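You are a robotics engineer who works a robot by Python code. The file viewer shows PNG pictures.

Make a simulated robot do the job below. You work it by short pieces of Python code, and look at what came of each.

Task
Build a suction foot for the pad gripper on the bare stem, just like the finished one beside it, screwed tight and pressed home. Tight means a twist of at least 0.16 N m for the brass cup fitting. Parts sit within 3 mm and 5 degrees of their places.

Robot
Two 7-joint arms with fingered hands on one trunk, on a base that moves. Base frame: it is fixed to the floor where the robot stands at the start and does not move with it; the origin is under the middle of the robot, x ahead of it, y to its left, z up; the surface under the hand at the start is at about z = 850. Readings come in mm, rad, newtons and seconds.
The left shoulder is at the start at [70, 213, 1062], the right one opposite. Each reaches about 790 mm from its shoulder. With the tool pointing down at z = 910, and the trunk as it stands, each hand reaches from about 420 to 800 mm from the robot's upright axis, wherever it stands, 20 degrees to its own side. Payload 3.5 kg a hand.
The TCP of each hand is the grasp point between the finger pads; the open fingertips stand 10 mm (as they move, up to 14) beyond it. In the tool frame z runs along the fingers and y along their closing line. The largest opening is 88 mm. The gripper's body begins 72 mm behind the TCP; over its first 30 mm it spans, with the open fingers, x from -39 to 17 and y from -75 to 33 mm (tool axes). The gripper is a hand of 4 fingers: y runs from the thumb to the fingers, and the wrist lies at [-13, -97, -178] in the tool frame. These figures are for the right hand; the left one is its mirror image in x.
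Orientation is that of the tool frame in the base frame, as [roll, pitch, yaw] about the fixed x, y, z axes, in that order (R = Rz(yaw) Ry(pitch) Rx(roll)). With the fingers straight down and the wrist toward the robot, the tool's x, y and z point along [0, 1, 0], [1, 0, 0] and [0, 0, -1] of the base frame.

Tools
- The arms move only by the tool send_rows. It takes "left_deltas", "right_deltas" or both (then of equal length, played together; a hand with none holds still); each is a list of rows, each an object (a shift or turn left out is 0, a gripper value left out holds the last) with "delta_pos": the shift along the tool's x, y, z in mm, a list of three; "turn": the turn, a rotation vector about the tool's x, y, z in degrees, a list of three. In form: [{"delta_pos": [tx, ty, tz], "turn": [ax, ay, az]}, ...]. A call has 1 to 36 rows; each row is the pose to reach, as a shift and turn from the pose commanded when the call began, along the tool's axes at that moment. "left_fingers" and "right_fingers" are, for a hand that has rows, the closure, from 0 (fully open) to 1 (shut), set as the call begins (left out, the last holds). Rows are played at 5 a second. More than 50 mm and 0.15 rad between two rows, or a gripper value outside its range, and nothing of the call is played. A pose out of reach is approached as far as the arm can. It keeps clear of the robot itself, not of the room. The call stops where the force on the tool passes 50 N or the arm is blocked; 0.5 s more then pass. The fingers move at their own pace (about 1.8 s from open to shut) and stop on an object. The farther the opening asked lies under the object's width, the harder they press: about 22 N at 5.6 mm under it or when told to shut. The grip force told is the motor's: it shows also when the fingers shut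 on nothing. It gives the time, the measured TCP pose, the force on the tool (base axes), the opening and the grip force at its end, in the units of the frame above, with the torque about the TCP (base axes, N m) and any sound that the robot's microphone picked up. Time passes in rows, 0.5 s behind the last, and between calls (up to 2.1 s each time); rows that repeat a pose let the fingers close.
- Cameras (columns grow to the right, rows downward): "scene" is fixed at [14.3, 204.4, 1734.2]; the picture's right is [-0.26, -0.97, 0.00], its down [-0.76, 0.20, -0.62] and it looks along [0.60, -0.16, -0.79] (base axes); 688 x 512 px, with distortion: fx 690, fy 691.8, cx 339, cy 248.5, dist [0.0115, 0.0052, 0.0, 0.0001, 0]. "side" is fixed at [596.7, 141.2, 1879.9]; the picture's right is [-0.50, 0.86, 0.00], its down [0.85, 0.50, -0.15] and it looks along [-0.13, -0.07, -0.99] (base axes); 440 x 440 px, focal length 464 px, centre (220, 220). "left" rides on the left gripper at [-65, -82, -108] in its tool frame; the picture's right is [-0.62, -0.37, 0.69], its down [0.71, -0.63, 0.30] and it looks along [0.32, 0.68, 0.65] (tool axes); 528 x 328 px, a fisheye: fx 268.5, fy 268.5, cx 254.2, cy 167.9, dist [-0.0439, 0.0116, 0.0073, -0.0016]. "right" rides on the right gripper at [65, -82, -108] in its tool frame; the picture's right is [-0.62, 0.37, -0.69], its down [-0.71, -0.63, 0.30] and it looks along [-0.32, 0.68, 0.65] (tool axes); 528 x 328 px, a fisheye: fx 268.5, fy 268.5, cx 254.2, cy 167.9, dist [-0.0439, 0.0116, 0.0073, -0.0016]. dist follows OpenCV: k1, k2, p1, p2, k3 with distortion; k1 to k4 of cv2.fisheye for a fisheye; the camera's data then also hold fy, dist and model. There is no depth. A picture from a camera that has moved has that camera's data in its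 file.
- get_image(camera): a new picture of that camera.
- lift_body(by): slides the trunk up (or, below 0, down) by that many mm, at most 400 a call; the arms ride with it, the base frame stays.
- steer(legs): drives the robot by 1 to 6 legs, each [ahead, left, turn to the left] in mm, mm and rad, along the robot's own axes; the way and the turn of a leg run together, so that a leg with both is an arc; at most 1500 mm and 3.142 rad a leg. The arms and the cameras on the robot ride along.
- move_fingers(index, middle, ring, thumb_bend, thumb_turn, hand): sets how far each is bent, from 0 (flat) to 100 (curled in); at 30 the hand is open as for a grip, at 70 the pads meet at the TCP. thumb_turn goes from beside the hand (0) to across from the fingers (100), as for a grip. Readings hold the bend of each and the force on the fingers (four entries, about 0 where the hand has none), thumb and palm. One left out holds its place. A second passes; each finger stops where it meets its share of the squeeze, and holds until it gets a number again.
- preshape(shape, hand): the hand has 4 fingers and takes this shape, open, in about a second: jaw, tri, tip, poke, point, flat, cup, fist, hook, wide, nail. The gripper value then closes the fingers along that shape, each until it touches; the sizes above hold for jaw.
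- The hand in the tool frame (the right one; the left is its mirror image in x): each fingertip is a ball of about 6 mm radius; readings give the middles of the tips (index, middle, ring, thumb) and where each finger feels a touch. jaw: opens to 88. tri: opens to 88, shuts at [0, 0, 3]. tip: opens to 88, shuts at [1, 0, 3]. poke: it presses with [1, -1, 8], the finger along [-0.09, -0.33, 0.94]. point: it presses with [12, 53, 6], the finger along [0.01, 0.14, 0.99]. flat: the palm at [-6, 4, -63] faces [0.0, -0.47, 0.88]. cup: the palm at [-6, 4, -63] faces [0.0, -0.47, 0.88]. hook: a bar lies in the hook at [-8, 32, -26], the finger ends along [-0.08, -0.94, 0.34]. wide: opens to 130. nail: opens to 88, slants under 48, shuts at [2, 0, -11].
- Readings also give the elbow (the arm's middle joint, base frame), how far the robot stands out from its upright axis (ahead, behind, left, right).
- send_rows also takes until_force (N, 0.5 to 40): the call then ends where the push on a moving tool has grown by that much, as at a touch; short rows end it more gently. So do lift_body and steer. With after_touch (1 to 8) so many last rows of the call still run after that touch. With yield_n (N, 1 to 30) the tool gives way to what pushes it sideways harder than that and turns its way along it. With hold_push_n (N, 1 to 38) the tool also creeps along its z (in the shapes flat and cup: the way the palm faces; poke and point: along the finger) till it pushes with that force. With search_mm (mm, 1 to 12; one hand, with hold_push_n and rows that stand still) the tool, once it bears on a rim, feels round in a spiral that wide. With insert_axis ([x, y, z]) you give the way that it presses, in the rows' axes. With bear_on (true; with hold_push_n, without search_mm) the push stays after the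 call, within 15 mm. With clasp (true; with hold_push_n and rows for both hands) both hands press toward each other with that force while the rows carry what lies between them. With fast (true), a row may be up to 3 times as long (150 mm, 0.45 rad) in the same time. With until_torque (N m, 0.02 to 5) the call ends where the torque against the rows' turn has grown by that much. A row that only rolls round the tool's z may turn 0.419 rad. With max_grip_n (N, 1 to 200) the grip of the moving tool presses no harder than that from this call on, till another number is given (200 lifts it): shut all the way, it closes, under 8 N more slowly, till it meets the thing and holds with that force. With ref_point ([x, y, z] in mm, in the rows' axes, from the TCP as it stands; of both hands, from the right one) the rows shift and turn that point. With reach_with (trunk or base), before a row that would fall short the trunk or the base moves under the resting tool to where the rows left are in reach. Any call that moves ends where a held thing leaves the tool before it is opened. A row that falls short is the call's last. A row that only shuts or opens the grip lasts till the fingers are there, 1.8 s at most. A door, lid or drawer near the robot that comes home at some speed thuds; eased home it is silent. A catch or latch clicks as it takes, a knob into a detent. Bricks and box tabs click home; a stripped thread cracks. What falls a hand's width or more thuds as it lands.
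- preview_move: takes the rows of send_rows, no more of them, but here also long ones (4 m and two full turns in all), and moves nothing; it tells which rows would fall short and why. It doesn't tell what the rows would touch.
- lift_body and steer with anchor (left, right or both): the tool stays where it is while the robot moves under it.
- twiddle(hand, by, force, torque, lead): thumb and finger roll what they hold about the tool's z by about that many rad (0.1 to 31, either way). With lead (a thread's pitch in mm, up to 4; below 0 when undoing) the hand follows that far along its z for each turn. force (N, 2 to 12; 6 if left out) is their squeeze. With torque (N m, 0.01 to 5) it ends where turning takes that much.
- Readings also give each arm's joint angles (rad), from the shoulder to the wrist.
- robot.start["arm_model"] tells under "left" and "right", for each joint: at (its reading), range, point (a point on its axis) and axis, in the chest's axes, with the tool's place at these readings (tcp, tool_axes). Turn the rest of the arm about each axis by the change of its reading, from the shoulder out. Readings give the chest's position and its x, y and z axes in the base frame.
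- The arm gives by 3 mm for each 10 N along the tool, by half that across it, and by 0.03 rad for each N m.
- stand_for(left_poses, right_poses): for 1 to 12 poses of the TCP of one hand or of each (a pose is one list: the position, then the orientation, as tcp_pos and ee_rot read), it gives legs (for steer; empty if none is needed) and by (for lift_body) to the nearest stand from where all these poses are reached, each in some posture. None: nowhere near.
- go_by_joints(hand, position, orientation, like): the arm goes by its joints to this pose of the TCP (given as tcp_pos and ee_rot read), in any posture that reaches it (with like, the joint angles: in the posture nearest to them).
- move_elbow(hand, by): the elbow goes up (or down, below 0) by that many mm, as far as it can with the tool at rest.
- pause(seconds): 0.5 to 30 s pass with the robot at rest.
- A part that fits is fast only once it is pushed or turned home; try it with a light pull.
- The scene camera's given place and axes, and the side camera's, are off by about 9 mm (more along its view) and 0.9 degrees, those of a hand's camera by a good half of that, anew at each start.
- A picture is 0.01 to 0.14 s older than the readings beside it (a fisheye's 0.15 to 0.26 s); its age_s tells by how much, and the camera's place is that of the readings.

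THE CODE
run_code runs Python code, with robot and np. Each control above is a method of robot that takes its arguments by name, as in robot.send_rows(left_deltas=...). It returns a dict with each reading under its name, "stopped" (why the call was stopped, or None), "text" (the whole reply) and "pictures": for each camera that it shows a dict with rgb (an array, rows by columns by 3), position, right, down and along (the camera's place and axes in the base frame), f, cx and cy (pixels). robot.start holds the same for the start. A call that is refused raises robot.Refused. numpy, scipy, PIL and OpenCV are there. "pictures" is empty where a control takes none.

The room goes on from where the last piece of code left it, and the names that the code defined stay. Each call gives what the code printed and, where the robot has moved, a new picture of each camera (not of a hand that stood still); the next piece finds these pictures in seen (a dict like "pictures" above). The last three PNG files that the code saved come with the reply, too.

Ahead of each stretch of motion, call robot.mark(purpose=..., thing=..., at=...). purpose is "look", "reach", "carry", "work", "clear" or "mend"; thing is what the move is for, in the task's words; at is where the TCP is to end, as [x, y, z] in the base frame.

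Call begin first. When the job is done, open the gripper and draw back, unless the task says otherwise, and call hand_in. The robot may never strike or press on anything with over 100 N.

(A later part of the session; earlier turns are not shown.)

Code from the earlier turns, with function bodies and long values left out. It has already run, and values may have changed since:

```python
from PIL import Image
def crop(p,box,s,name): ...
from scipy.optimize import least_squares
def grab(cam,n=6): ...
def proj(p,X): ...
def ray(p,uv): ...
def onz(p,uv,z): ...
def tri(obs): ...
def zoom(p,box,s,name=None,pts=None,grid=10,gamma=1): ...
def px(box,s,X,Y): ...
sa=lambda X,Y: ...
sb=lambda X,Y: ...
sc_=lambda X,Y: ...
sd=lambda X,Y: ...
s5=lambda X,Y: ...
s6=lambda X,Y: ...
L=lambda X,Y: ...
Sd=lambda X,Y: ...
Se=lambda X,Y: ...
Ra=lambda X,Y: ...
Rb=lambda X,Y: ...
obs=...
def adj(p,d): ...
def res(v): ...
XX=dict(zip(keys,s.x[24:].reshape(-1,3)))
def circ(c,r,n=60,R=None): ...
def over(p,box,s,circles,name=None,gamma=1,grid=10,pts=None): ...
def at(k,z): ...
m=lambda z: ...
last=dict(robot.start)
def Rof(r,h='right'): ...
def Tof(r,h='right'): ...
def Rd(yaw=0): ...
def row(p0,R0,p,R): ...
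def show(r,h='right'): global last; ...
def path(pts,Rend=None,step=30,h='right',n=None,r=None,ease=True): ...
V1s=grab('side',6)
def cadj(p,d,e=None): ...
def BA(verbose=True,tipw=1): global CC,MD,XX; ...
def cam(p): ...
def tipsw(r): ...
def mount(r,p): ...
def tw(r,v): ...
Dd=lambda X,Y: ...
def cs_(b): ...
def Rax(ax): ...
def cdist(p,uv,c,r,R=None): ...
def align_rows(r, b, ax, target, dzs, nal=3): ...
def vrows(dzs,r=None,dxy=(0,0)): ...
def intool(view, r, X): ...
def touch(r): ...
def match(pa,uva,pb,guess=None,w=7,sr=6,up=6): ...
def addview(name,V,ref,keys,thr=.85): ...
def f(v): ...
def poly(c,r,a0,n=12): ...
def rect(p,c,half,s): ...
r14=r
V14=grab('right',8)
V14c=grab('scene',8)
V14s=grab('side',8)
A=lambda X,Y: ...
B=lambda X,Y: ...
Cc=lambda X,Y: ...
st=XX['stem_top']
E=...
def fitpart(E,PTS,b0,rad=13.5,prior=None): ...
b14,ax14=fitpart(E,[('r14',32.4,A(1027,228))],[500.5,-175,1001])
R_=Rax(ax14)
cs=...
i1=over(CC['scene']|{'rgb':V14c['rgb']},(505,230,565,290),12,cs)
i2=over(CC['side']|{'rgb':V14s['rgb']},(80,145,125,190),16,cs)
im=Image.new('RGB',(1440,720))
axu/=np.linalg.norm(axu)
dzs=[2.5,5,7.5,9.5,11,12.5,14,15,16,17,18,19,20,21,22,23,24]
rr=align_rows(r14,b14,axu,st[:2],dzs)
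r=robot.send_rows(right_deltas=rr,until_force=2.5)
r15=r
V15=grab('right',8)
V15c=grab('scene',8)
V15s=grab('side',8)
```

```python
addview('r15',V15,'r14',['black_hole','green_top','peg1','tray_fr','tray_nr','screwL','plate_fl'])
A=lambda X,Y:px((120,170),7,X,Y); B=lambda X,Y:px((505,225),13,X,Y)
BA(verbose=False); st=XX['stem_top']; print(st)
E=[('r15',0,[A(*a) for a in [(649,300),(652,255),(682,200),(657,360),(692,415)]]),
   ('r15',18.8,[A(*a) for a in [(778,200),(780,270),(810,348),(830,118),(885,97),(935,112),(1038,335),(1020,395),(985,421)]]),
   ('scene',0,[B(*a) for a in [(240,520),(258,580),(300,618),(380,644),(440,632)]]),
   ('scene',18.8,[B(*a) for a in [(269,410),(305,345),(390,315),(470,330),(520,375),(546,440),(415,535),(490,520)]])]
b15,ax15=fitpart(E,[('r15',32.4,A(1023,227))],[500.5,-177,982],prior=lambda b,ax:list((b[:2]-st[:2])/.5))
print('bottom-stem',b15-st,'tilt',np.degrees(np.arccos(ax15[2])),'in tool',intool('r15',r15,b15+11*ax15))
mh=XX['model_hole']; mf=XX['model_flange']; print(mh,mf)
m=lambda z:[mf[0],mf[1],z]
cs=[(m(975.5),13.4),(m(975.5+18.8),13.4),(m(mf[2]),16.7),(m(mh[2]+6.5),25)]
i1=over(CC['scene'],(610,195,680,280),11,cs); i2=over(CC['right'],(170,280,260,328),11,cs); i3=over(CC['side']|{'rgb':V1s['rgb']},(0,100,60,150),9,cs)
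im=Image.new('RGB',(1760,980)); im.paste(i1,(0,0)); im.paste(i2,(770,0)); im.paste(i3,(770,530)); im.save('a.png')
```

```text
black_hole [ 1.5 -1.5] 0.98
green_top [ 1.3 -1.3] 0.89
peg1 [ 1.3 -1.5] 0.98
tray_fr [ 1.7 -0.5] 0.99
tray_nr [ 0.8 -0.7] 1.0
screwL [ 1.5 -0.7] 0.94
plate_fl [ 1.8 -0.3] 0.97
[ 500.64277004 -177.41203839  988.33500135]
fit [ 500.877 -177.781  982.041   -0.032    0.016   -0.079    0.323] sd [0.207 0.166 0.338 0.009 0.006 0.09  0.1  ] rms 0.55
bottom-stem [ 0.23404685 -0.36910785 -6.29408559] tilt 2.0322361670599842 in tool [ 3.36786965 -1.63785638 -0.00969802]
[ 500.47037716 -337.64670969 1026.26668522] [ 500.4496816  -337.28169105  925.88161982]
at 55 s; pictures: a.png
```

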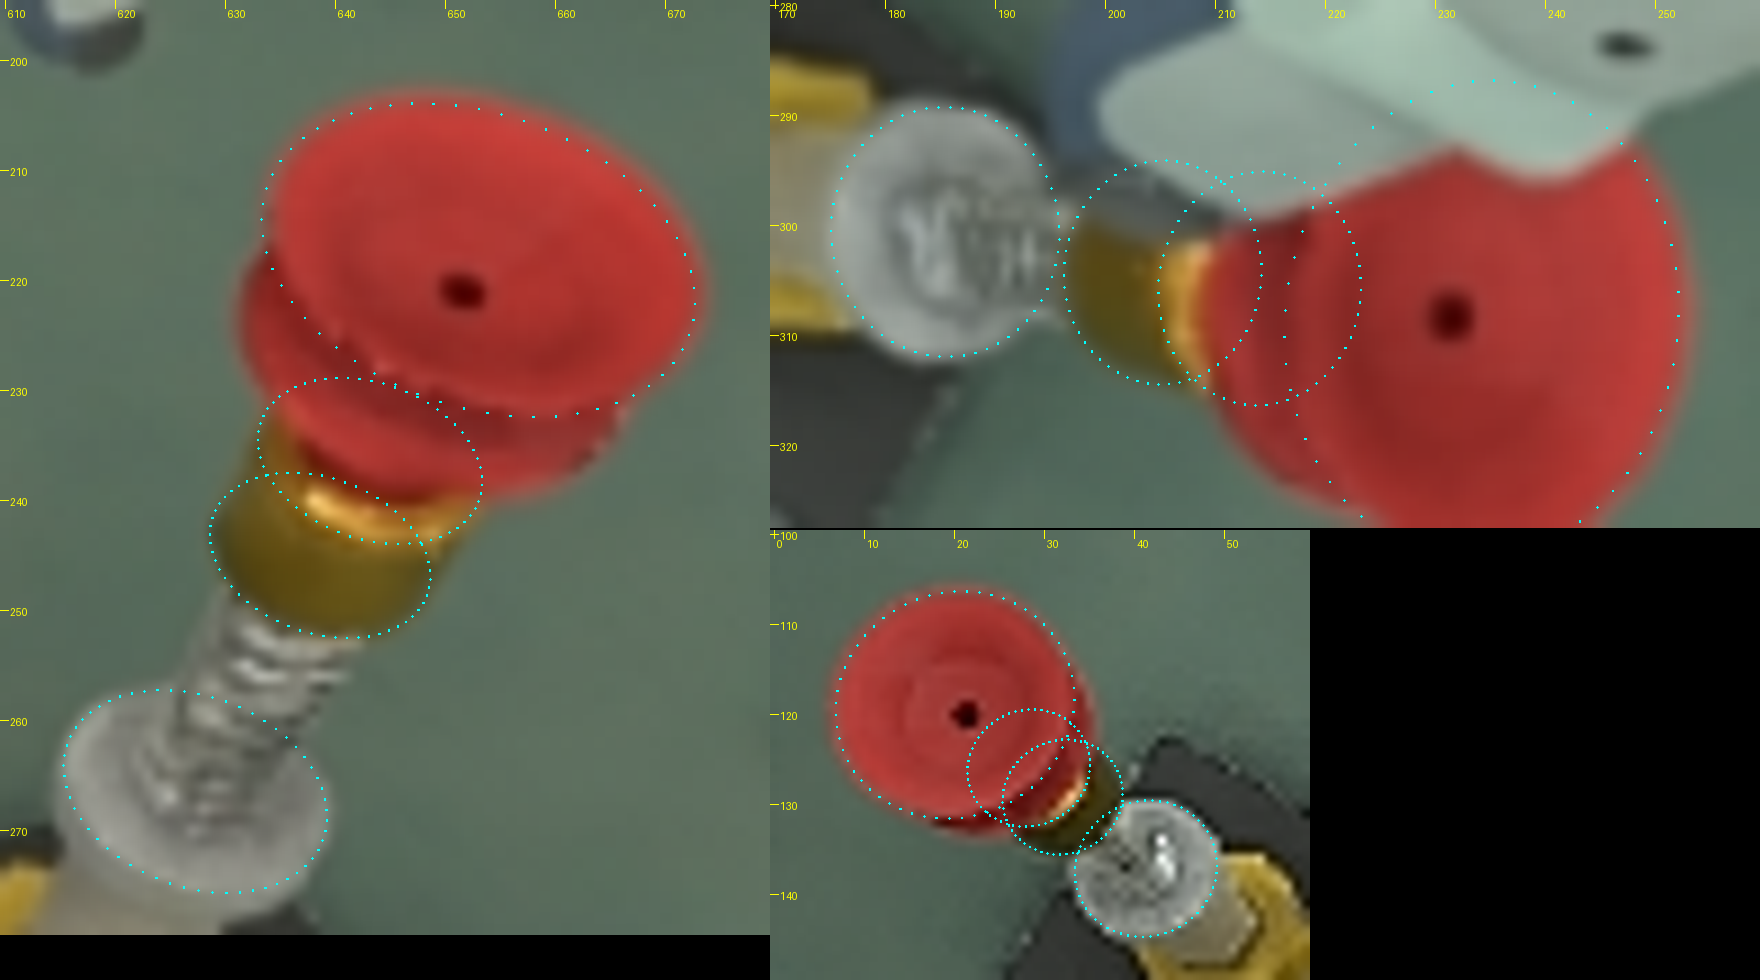

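```python
robot.mark(purpose='work',thing='screw the brass cup fitting tight',at=[500.6,-177.4,988])
p0,R0=Tof(last),Rof(last); pt=p0+R0@np.array([3.0,0,0])+[0,0,0.8]
rr=[{},{}]+path([pt],Rd(21),n=3)
r=robot.send_rows(right_deltas=rr,right_fingers=0.62); show(r); r16=r
V16=grab('right',4); zoom(V16,(150,160,300,270),7,'a.png',pts=proj(cam(V16),tipsw(r)))
```

```text
t 57.7 stopped None
  tcp_pos [502.8, -177.5, 995.1]
  ee_rot [-3.141, 0.0, 1.943]
  contact_force [0.0, -0.6, 0.1]
  torque [-0.01, -0.01, 0.06]
  gripper_width 33.6
  grasp_force 0.0
  finger forces [0.0, 0.0, 0.0, 0.0, 0.0, 0.0]
  fingertips [[-0.4, 23.4, 3.1], [-7.3, -3.2, -40.0], [-21.1, -6.4, -46.5], [0.0, -23.1, 2.0]]
  bend [54.0, 93.0, 95.0, 54.0, 100.0]
  | right joints allow a turn about the tool's z of: [1.92, -3.665]
at 58 s; pictures: scene, right, side, a.png
```

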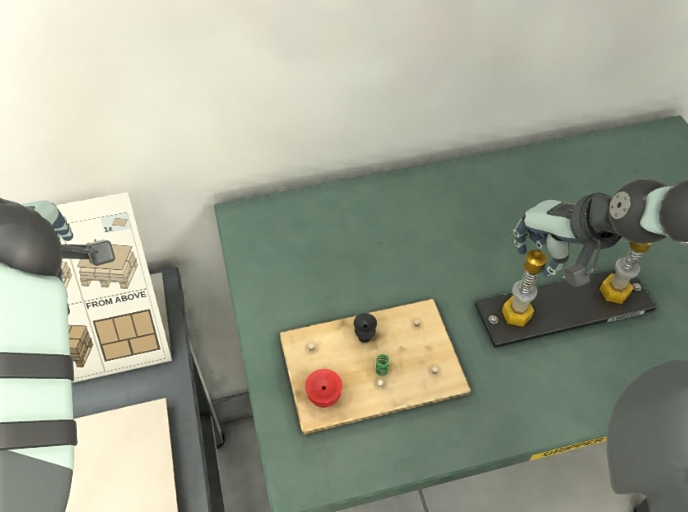

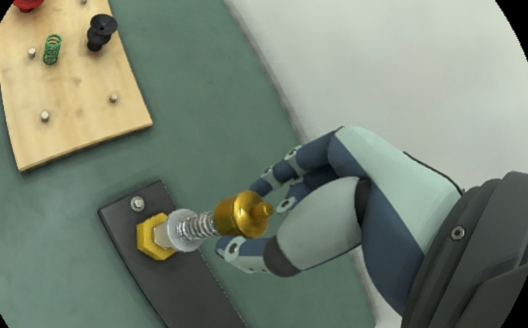

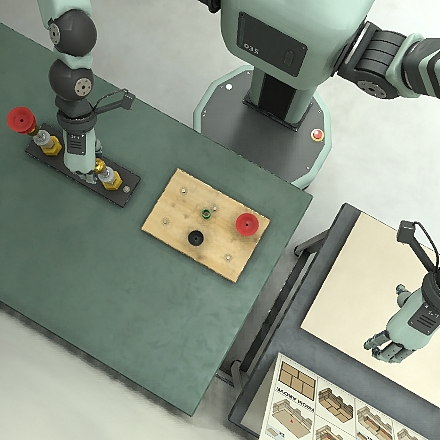

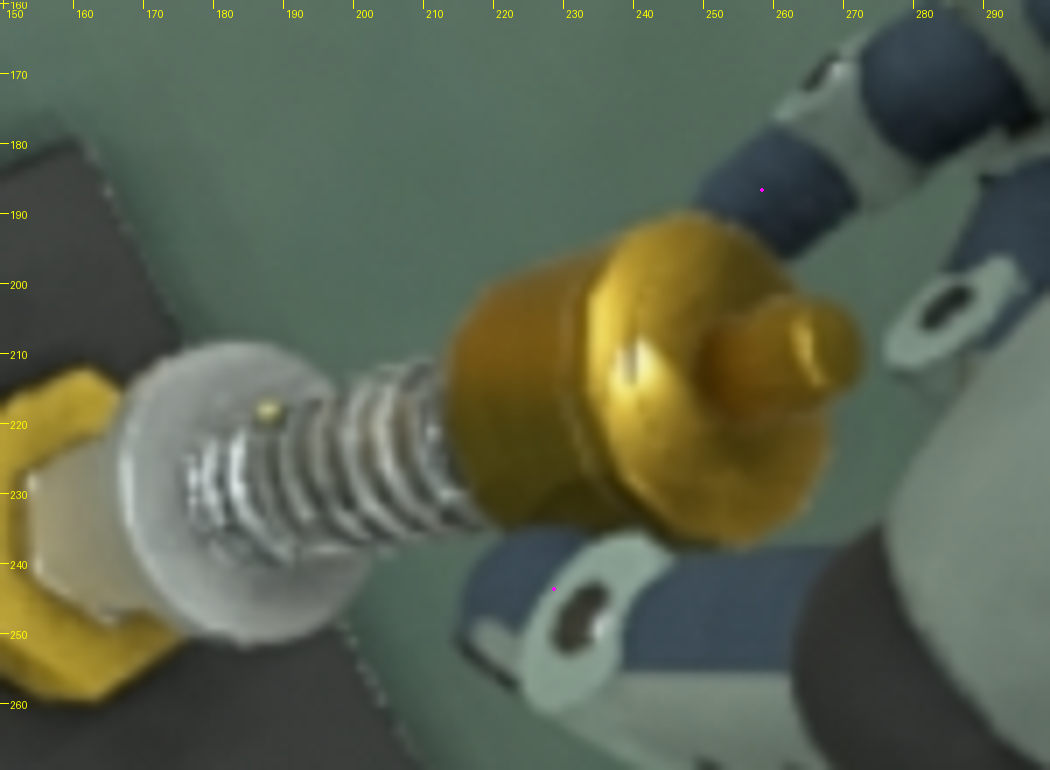

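```python
V16c=grab('scene',8)
r=robot.twiddle(hand='right',by=6.3,force=6,torque=0.1,lead=1.5); show(r); r17=r
V17=grab('right',6); V17c=grab('scene',8)
zoom(V17,(150,160,300,270),7,'a.png',pts=proj(cam(V17),tipsw(r)))
def sbs(ims,name):
    im=Image.new('RGB',(sum(i.width for i in ims),max(i.height for i in ims))); x=0
    for i in ims: im.paste(i,(x,0)); x+=i.width
    im.save(name)
def fitc(z): return [([st[0],st[1],z],13.4),([st[0],st[1],z+18.8],13.4)]
sbs([over(CC['scene']|{'rgb':v['rgb']},(510,235,560,300),12,fitc(982)) for v in (V16c,V17c)],'b.png')
```

```text
t 80.8 stopped None
  tcp_pos [501.4, -178.3, 993.8]
  ee_rot [-3.141, -0.001, 1.943]
  contact_force [0.0, -1.4, 0.6]
  torque [0.01, -0.01, 0.0]
  gripper_width 29.2
  grasp_force 0.1
  finger forces [0.0, 0.0, 0.1, 0.0, 0.0, 0.0]
  fingertips [[5.7, 19.8, 4.5], [-7.6, -1.7, -40.5], [-21.3, -5.9, -48.4], [-4.5, -22.4, 3.4]]
  bend [57.0, 94.0, 97.0, 58.0, 100.0]
  | fingers rolled: 6.283
  | strokes: 10
at 81 s; pictures: scene, right, side, a.png, b.png
```

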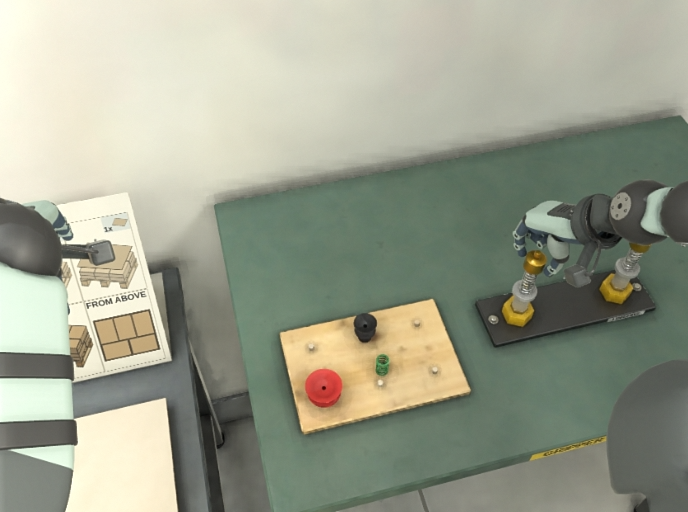

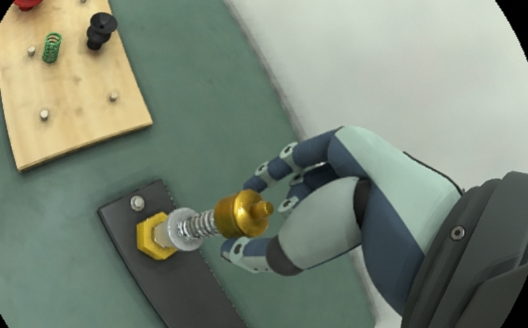

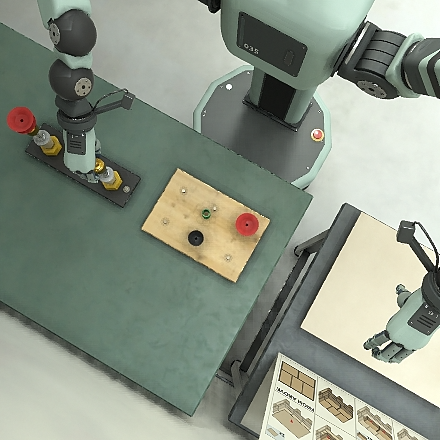

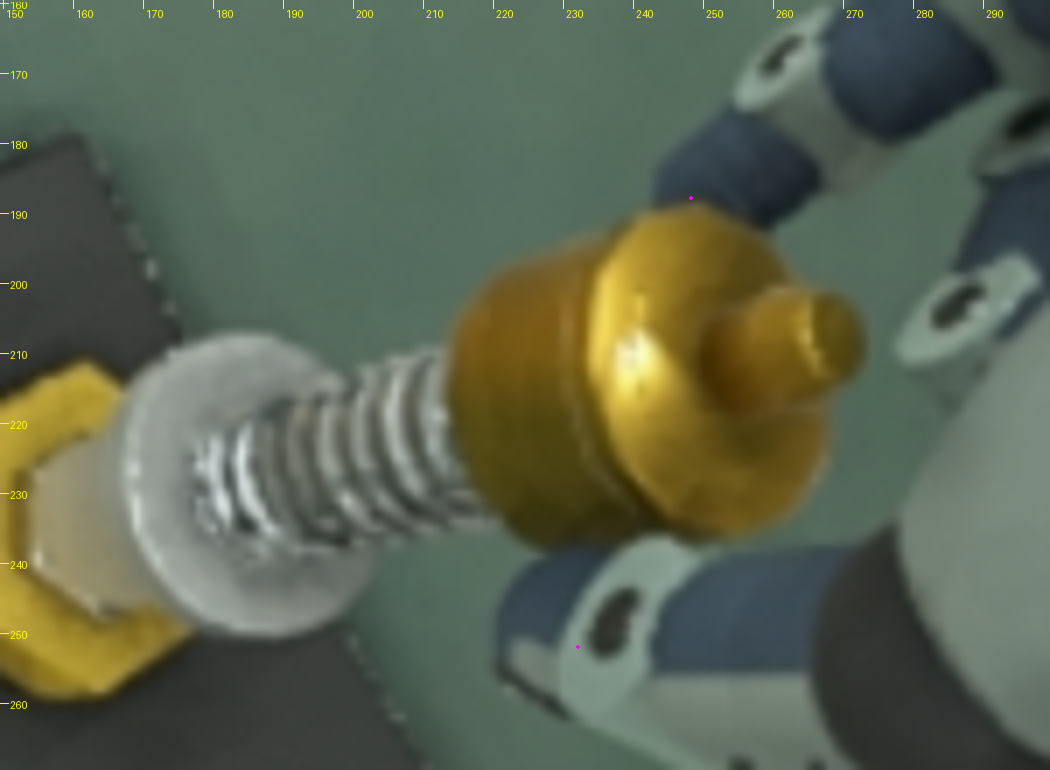

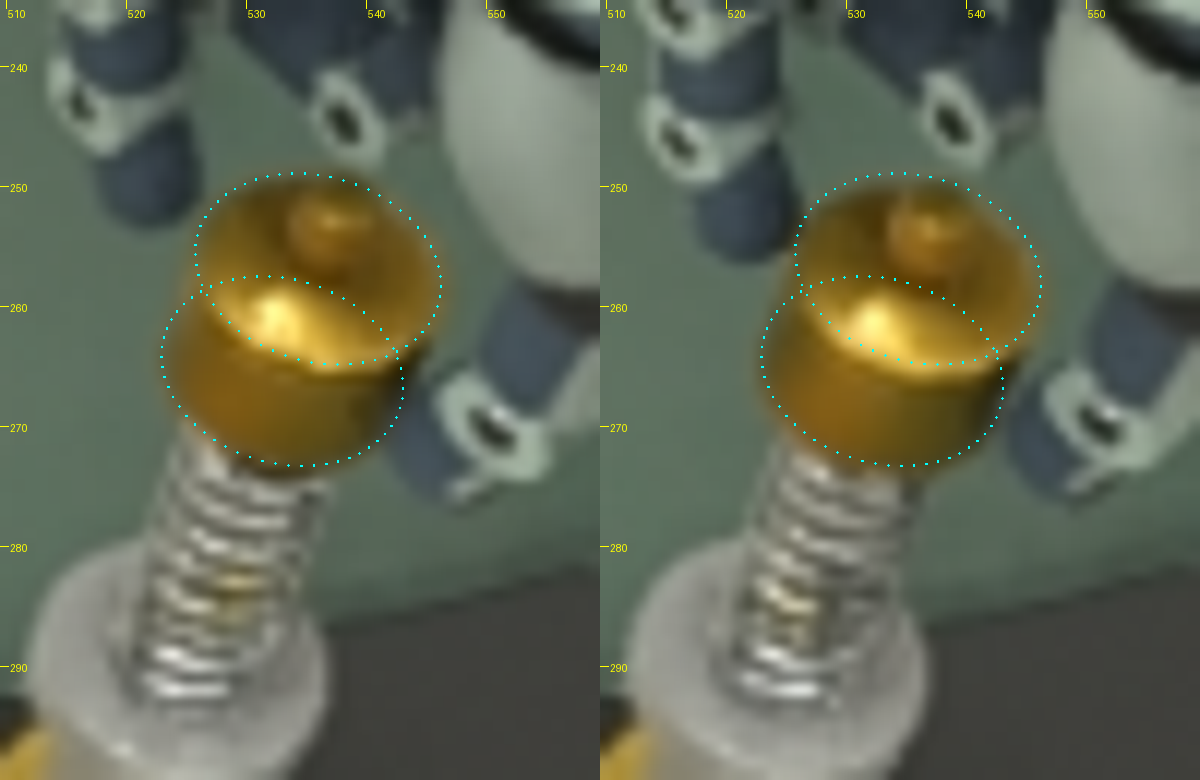

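```python
def dz_scene(Va,Vb,z,w=9):
    c=proj(CC['scene'],[st[0],st[1],z])[0]; uv,q=match(Va,c,Vb,w=w,sr=4,up=12)
    d=proj(CC['scene'],[st[0],st[1],z+1])[0]-c
    return (uv-c).round(2),round(float((uv-c)@d/(d@d)),2),round(q,3)
print(dz_scene(V16c,V17c,998,7))
for z in [1014,1001,926]:
    c=proj(cam(V16),[st[0],st[1],z])[0]; uv,q=match(V16,c,V17,w=8 if z>1010 else 16,sr=4,up=8); print(z,c.round(1),(uv-c).round(2),q,(proj(cam(V16),[st[0],st[1],z+1])[0]-c).round(2))
print(V16['position'],V17['position'])
```

```text
(array([-0.25,  0.67]), -1.47, 0.99)
1014 [269.2 206.9] [ 0.  -1.5] 0.9262505173683167 [ 1.39 -0.39]
1001 [252.2 211.7] [ 0.  -1.5] 0.9796127676963806 [ 1.24 -0.34]
926 [185.1 229. ] [ 1. -1.] 0.815401017665863 [ 0.64 -0.15]
[ 402.3 -146.2 1102.7] [ 402.9 -145.7 1101.1]
at 81 s; pictures: none, as the robot has not moved
```

```python
r=robot.twiddle(hand='right',by=25,force=7,torque=0.23,lead=1.5); show(r); r18=r
V18=grab('right',6); V18c=grab('scene',8)
zoom(V18,(150,160,300,270),7,'a.png',pts=proj(cam(V18),tipsw(r)))
print(dz_scene(V16c,V18c,998,7))
sbs([over(CC['scene']|{'rgb':v['rgb']},(510,235,560,300),12,fitc(975.7)) for v in (V17c,V18c)],'b.png')
```

```text
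t 171.1 stopped None
  tcp_pos [493.5, -172.0, 989.6]
  ee_rot [3.14, -0.003, 1.91]
  contact_force [0.1, 0.4, 0.4]
  torque [0.01, -0.02, 0.03]
  gripper_width 31.1
  grasp_force 0.0
  finger forces [0.7, 0.8, 0.0, 0.1, 0.0, 0.0]
  fingertips [[-0.2, 22.4, 4.1], [-6.7, -3.4, -40.2], [-20.6, -6.2, -46.9], [0.3, -21.8, 1.7]]
  bend [55.0, 93.0, 95.0, 55.0, 100.0]
  | fingers rolled: 21.555
  | strokes: 30
(array([-1.08,  2.83]), -6.25, 0.867)
at 171 s; pictures: scene, right, side, a.png, b.png
```

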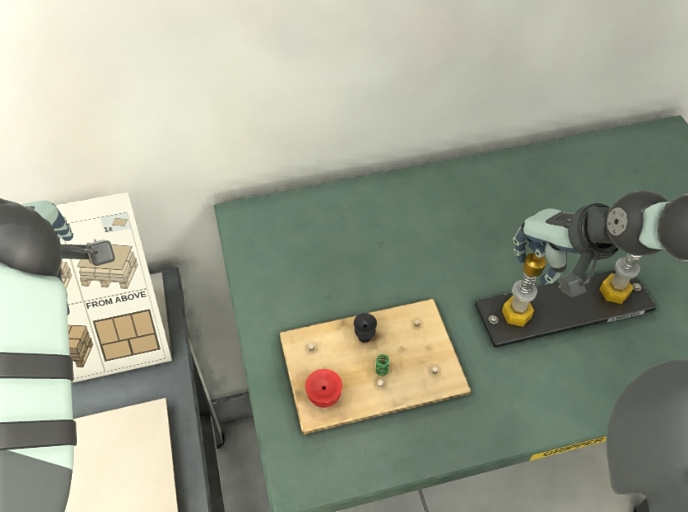

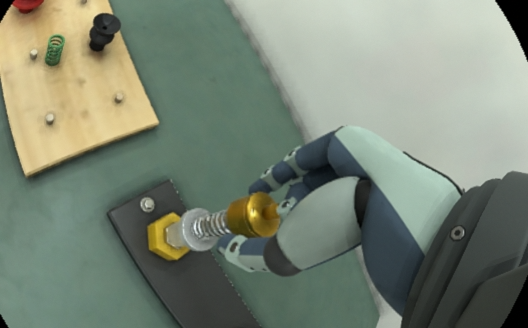

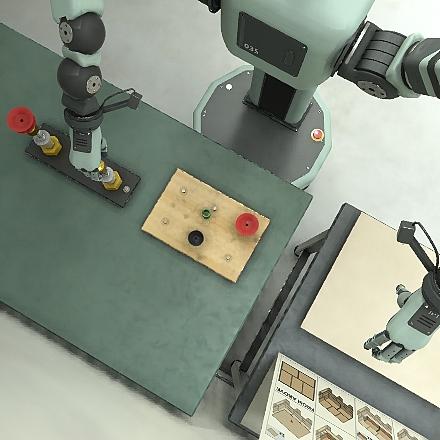

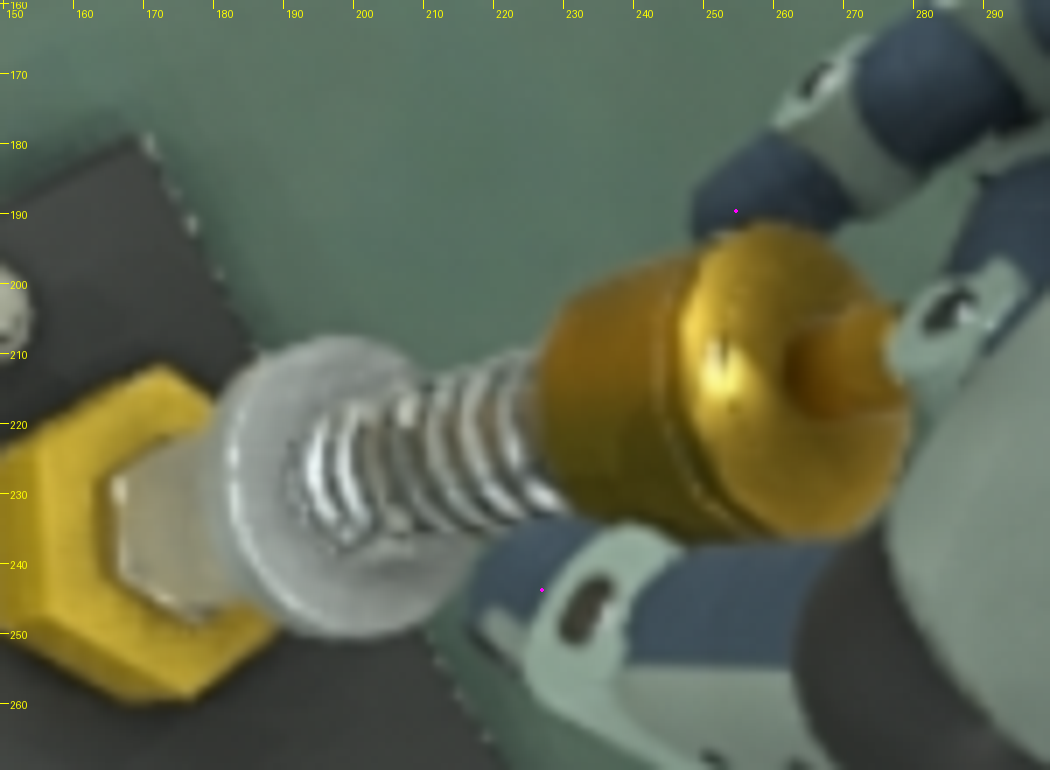

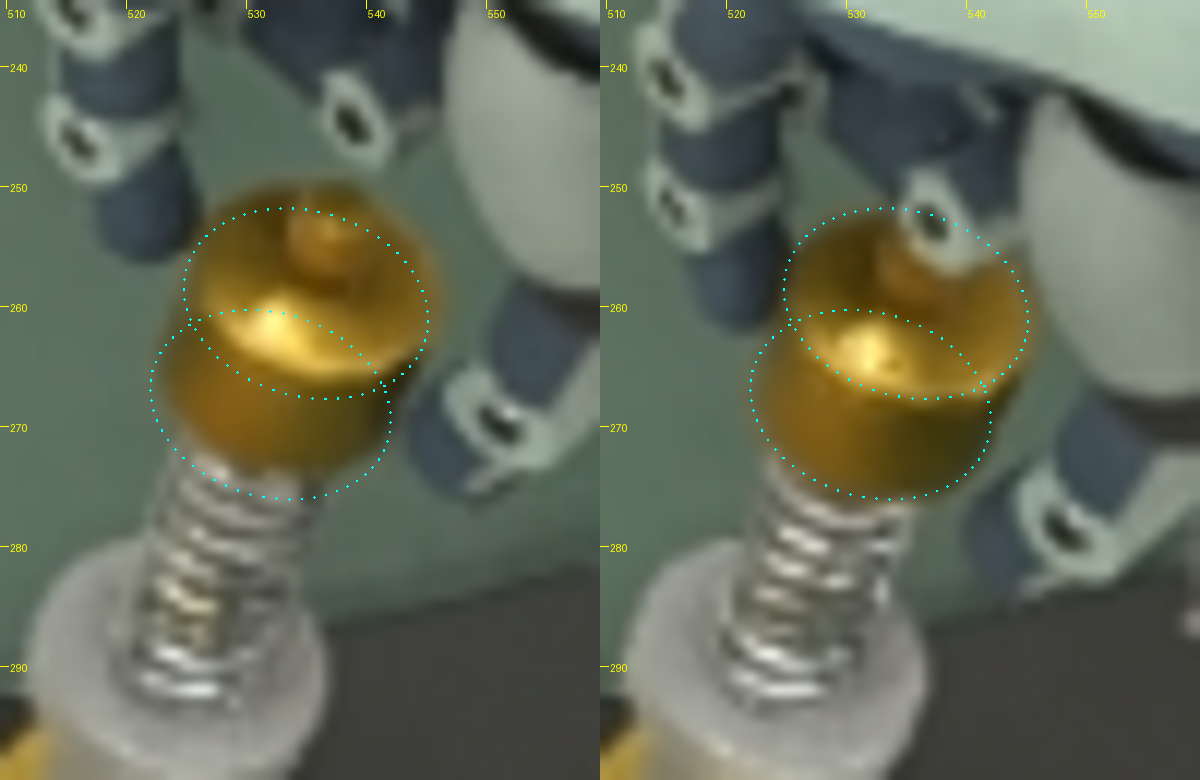

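```python
print(r18['text'][r18['text'].find('right_tcp_pos'):])
r=robot.send_rows(right_deltas=path([[501.3,-177.5,989.3]],Rd(21),n=4)+[path([[501.3,-177.5,989.3]],Rd(21),n=4)[-1]],right_fingers=0.6); show(r); r19=r
V19=grab('right',4)
over(cam(V19),(150,160,300,270),7,fitc(975.7),'a.png',pts=proj(cam(V19),tipsw(r)))
```

```text
right_tcp_pos: [493.5, -172.0, 989.6]
right_ee_rot: [3.14, -0.003, 1.91]
right_contact_force: [0.1, 0.4, 0.4]
right_mean force: [0.01, 1.79, 0.5]
right_torque: [0.01, -0.02, 0.03]
right_gripper_width: 31.1
right_grasp_force: 0.0
right_shape: tip
right_bend: [55.0, 93.0, 95.0, 55.0, 100.0]
right_finger forces: [0.7, 0.8, 0.0, 0.1, 0.0, 0.0]
right_fingertips: [[-0.2, 22.4, 4.1], [-6.7, -3.4, -40.2], [-20.6, -6.2, -46.9], [0.3, -21.8, 1.7]]
right_touch: [[-1.5, 17.7, 3.3], [-9.1, 5.7, -19.7], -, -]
right_joint angles: [2.805, 0.52, 0.456, 2.061, 0.471, -0.204, -0.501]
right_elbow: [178.0, -347.9, 1300.7]
trunk travel left (down, up): [-624.0, 216.0]
robot x, y, heading: [2.9, 5.0, 0.004]
stands out: [565.0, 265.0, 452.0, 420.0]
chest position: [3.0, 0.2, 1062.2]
chest axes: [[1.0, 0.0001, -0.0024], [-0.0001, 1.0, -0.0005], [0.0024, 0.0005, 1.0]]
fingers rolled: 21.555
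strokes: 30
t 172.2 stopped None
  tcp_pos [500.9, -178.6, 988.5]
  ee_rot [3.139, 0.0, 1.932]
  contact_force [-0.4, -0.3, 1.7]
  torque [-0.06, -0.02, -0.01]
  gripper_width 36.6
  grasp_force 0.0
  finger forces [0.1, 1.6, 0.0, 0.1, 0.1, 0.0]
  fingertips [[-0.2, 24.1, 3.1], [-7.1, -3.0, -38.4], [-20.6, -6.2, -46.9], [0.4, -24.3, 2.0]]
  bend [54.0, 93.0, 95.0, 53.0, 100.0]
  | right joints allow a turn about the tool's z of: [1.92, -3.84]
at 172 s; pictures: scene, right, side, a.png
```

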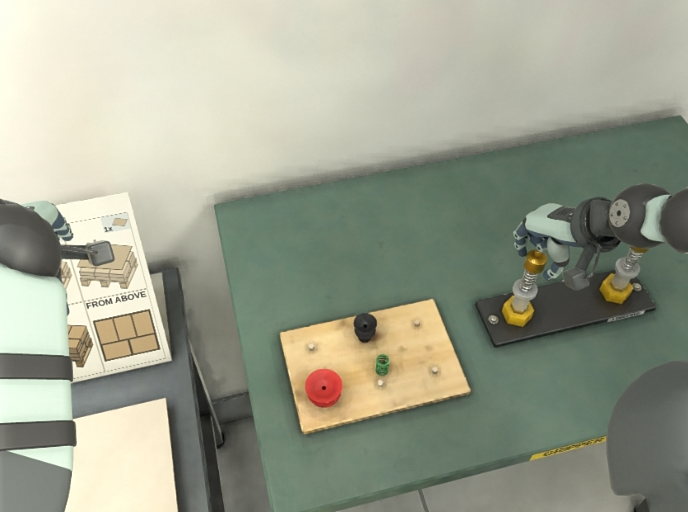

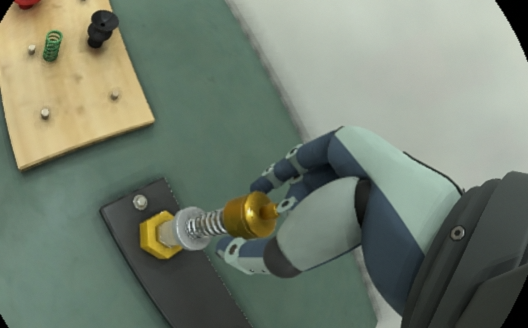

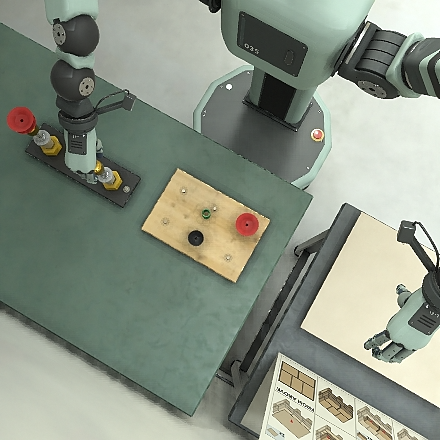

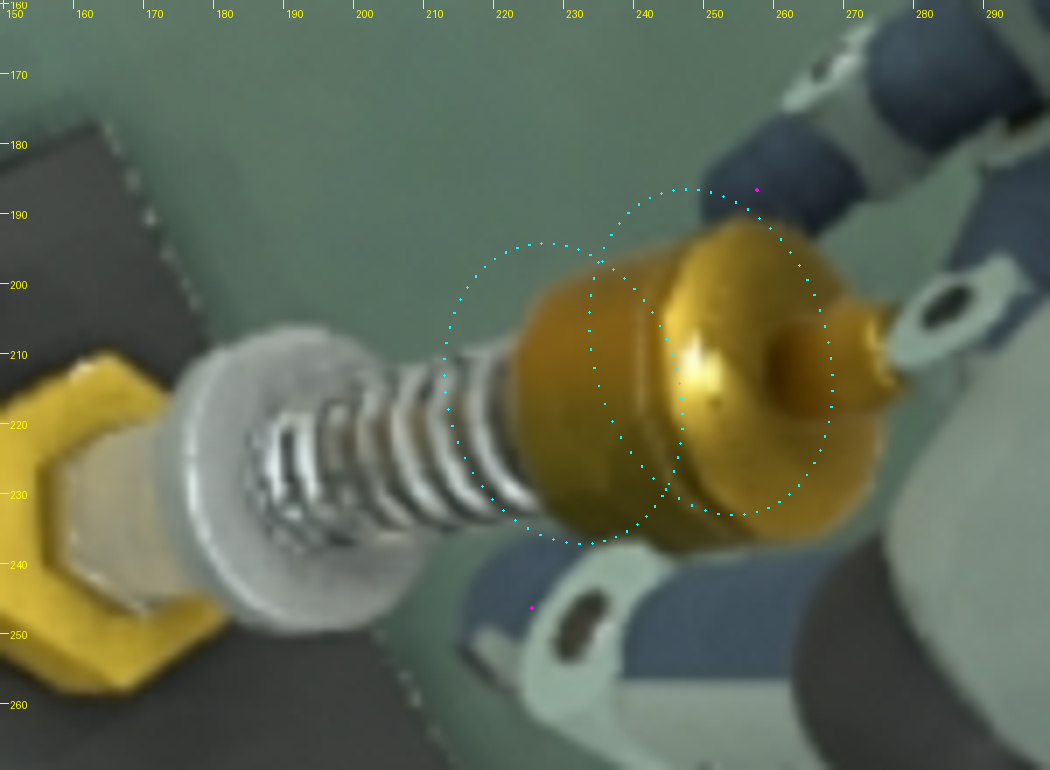

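```python
print(touch(r19)); V19c=grab('scene',8); V19s=grab('side',8); V19=grab('right',8)
cs=fitc(975.7)+[([st[0],st[1],925.8],16.7),([st[0],st[1],885.5],11),(XX['screwL'],4)]
sbs([over(CC['scene']|{'rgb':v['rgb']},(485,235,560,335),8,cs) for v in (V17c,V18c,V19c)],'a.png')
sbs([over(CC['side']|{'rgb':v['rgb']},(80,145,135,200),14,cs) for v in (V15s,V19s)],'b.png')
over(cam(V19),(100,160,300,280),6,cs,'c.png',pts=proj(cam(V19),tipsw(r19)))
```

```text
right_touch: [-, [-6.1, 3.7, -20.3], -, -]
at 172 s; pictures: a.png, b.png, c.png
```

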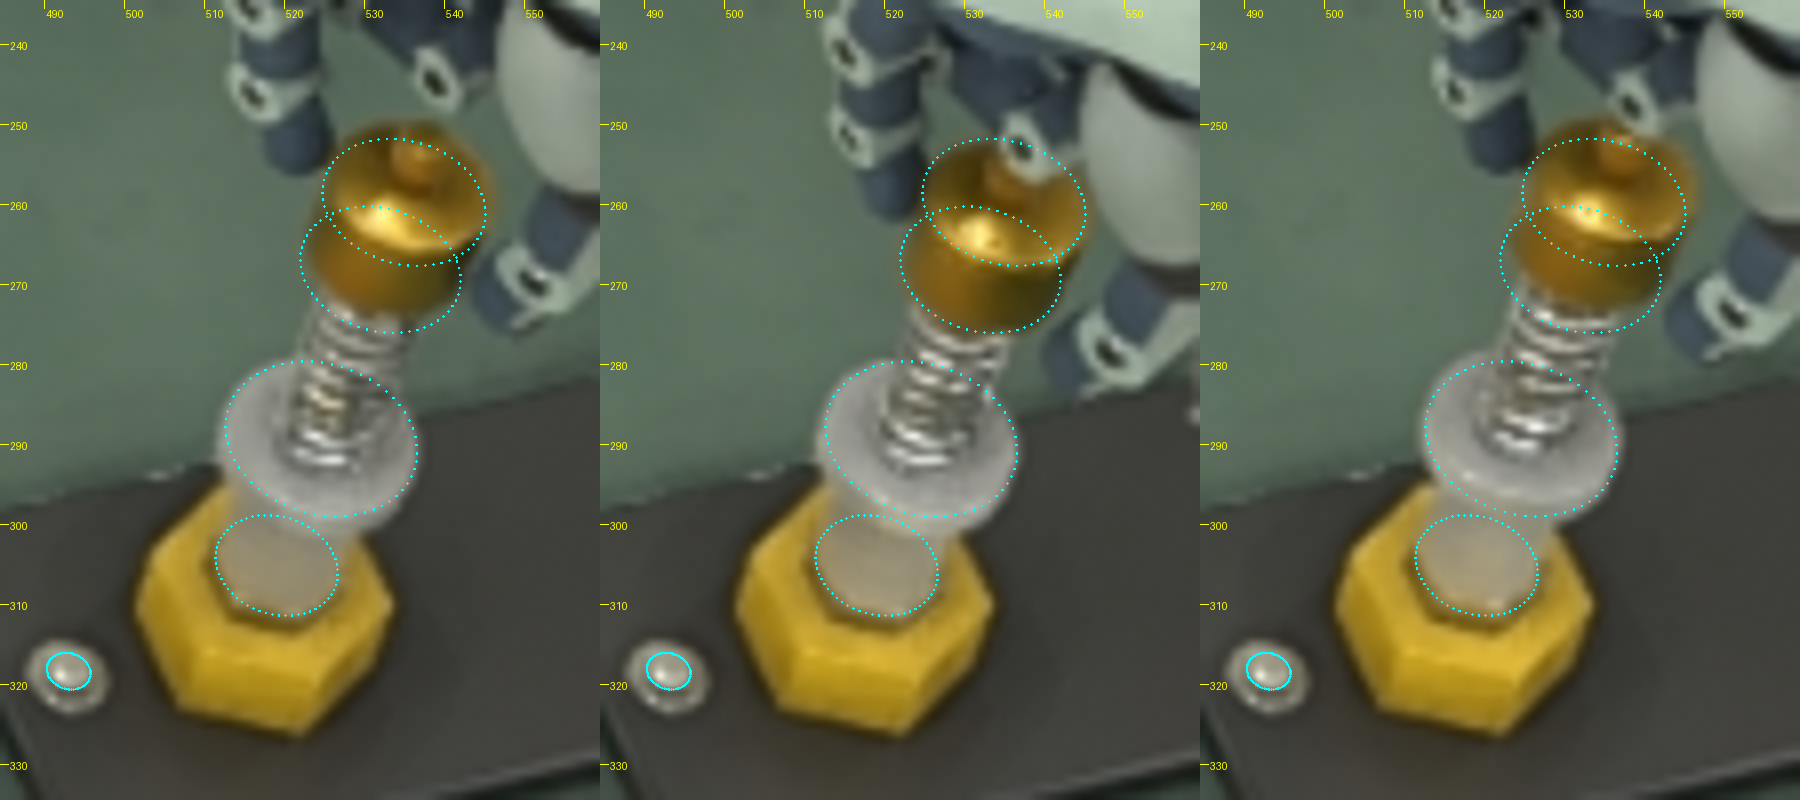

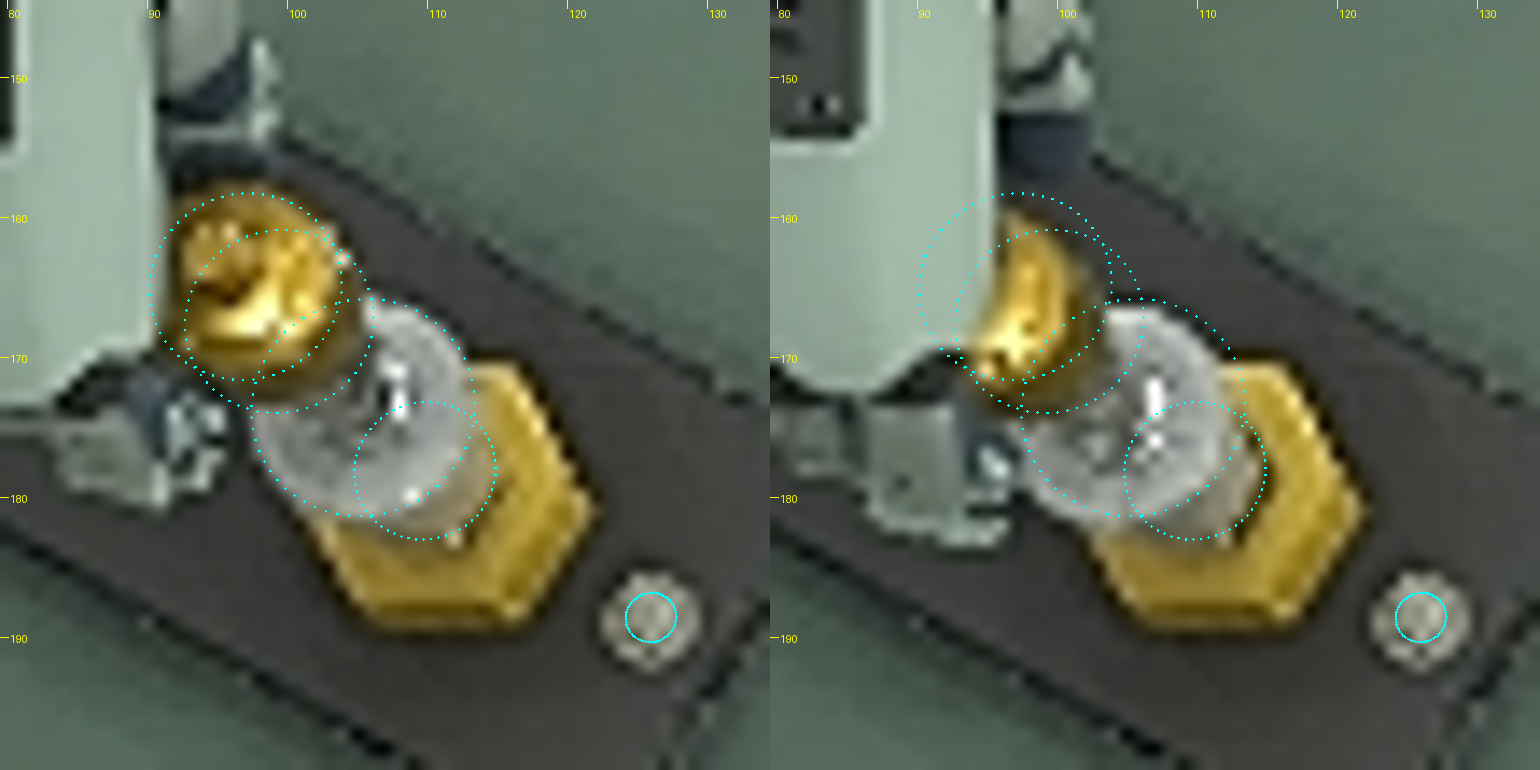

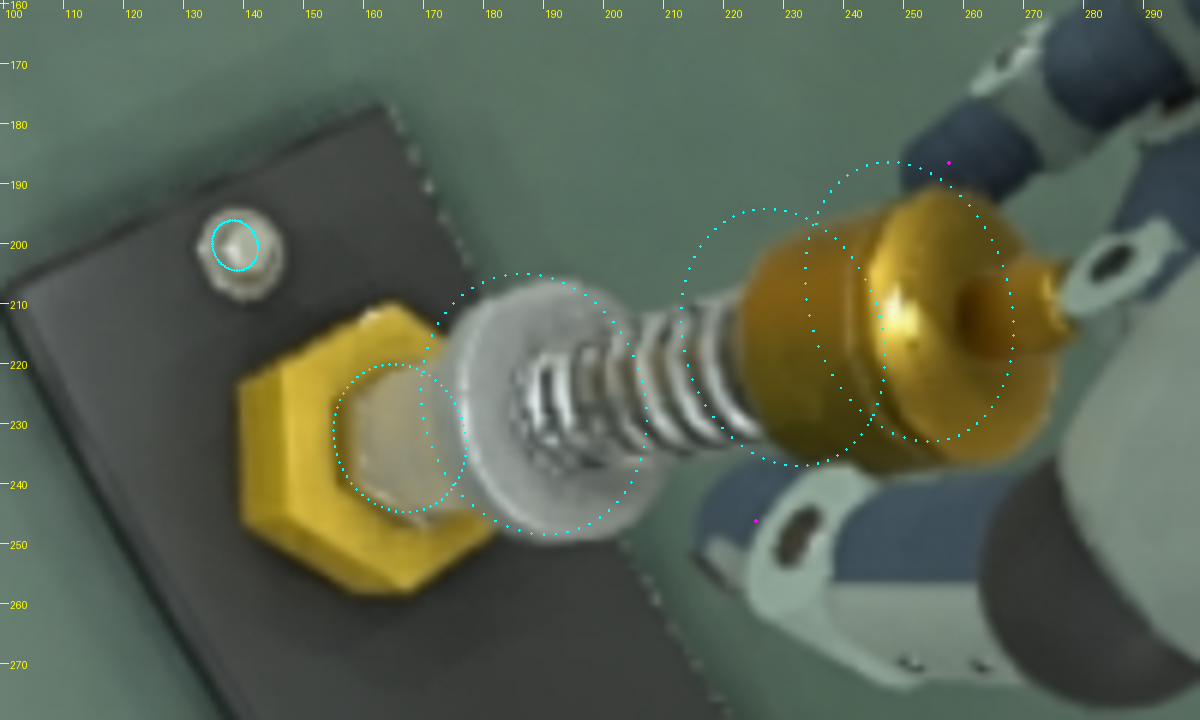

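```python
rr=[row(Tof(last),Rof(last),Tof(last)+[0.2,0.6,2.8],Rof(last))]*3
r=robot.send_rows(right_deltas=rr); show(r); r20=r; print(touch(r))
V20c=grab('scene',8); V20s=grab('side',8); V20=grab('right',8)
sbs([over(CC['scene']|{'rgb':V20c['rgb']},(485,235,560,335),8,cs),over(CC['side']|{'rgb':V20s['rgb']},(80,145,135,200),14,cs)],'a.png')
over(cam(V20),(100,160,300,280),6,cs,'c.png',pts=proj(cam(V20),tipsw(r20)))
```

```text
t 172.9 stopped None
  tcp_pos [502.0, -178.5, 991.0]
  ee_rot [3.139, 0.0, 1.932]
  contact_force [0.5, 0.2, 0.0]
  torque [-0.02, -0.02, -0.01]
  gripper_width 36.6
  grasp_force 0.1
  finger forces [0.0, 0.0, 0.0, 0.1, 0.0, 0.1]
  fingertips [[-0.2, 24.1, 3.1], [-6.8, -2.9, -40.7], [-20.6, -6.2, -46.9], [0.4, -24.3, 2.0]]
  bend [54.0, 93.0, 95.0, 53.0, 100.0]
  | right joints allow a turn about the tool's z of: [1.92, -3.84]
None
at 173 s; pictures: scene, side, a.png, c.png
```

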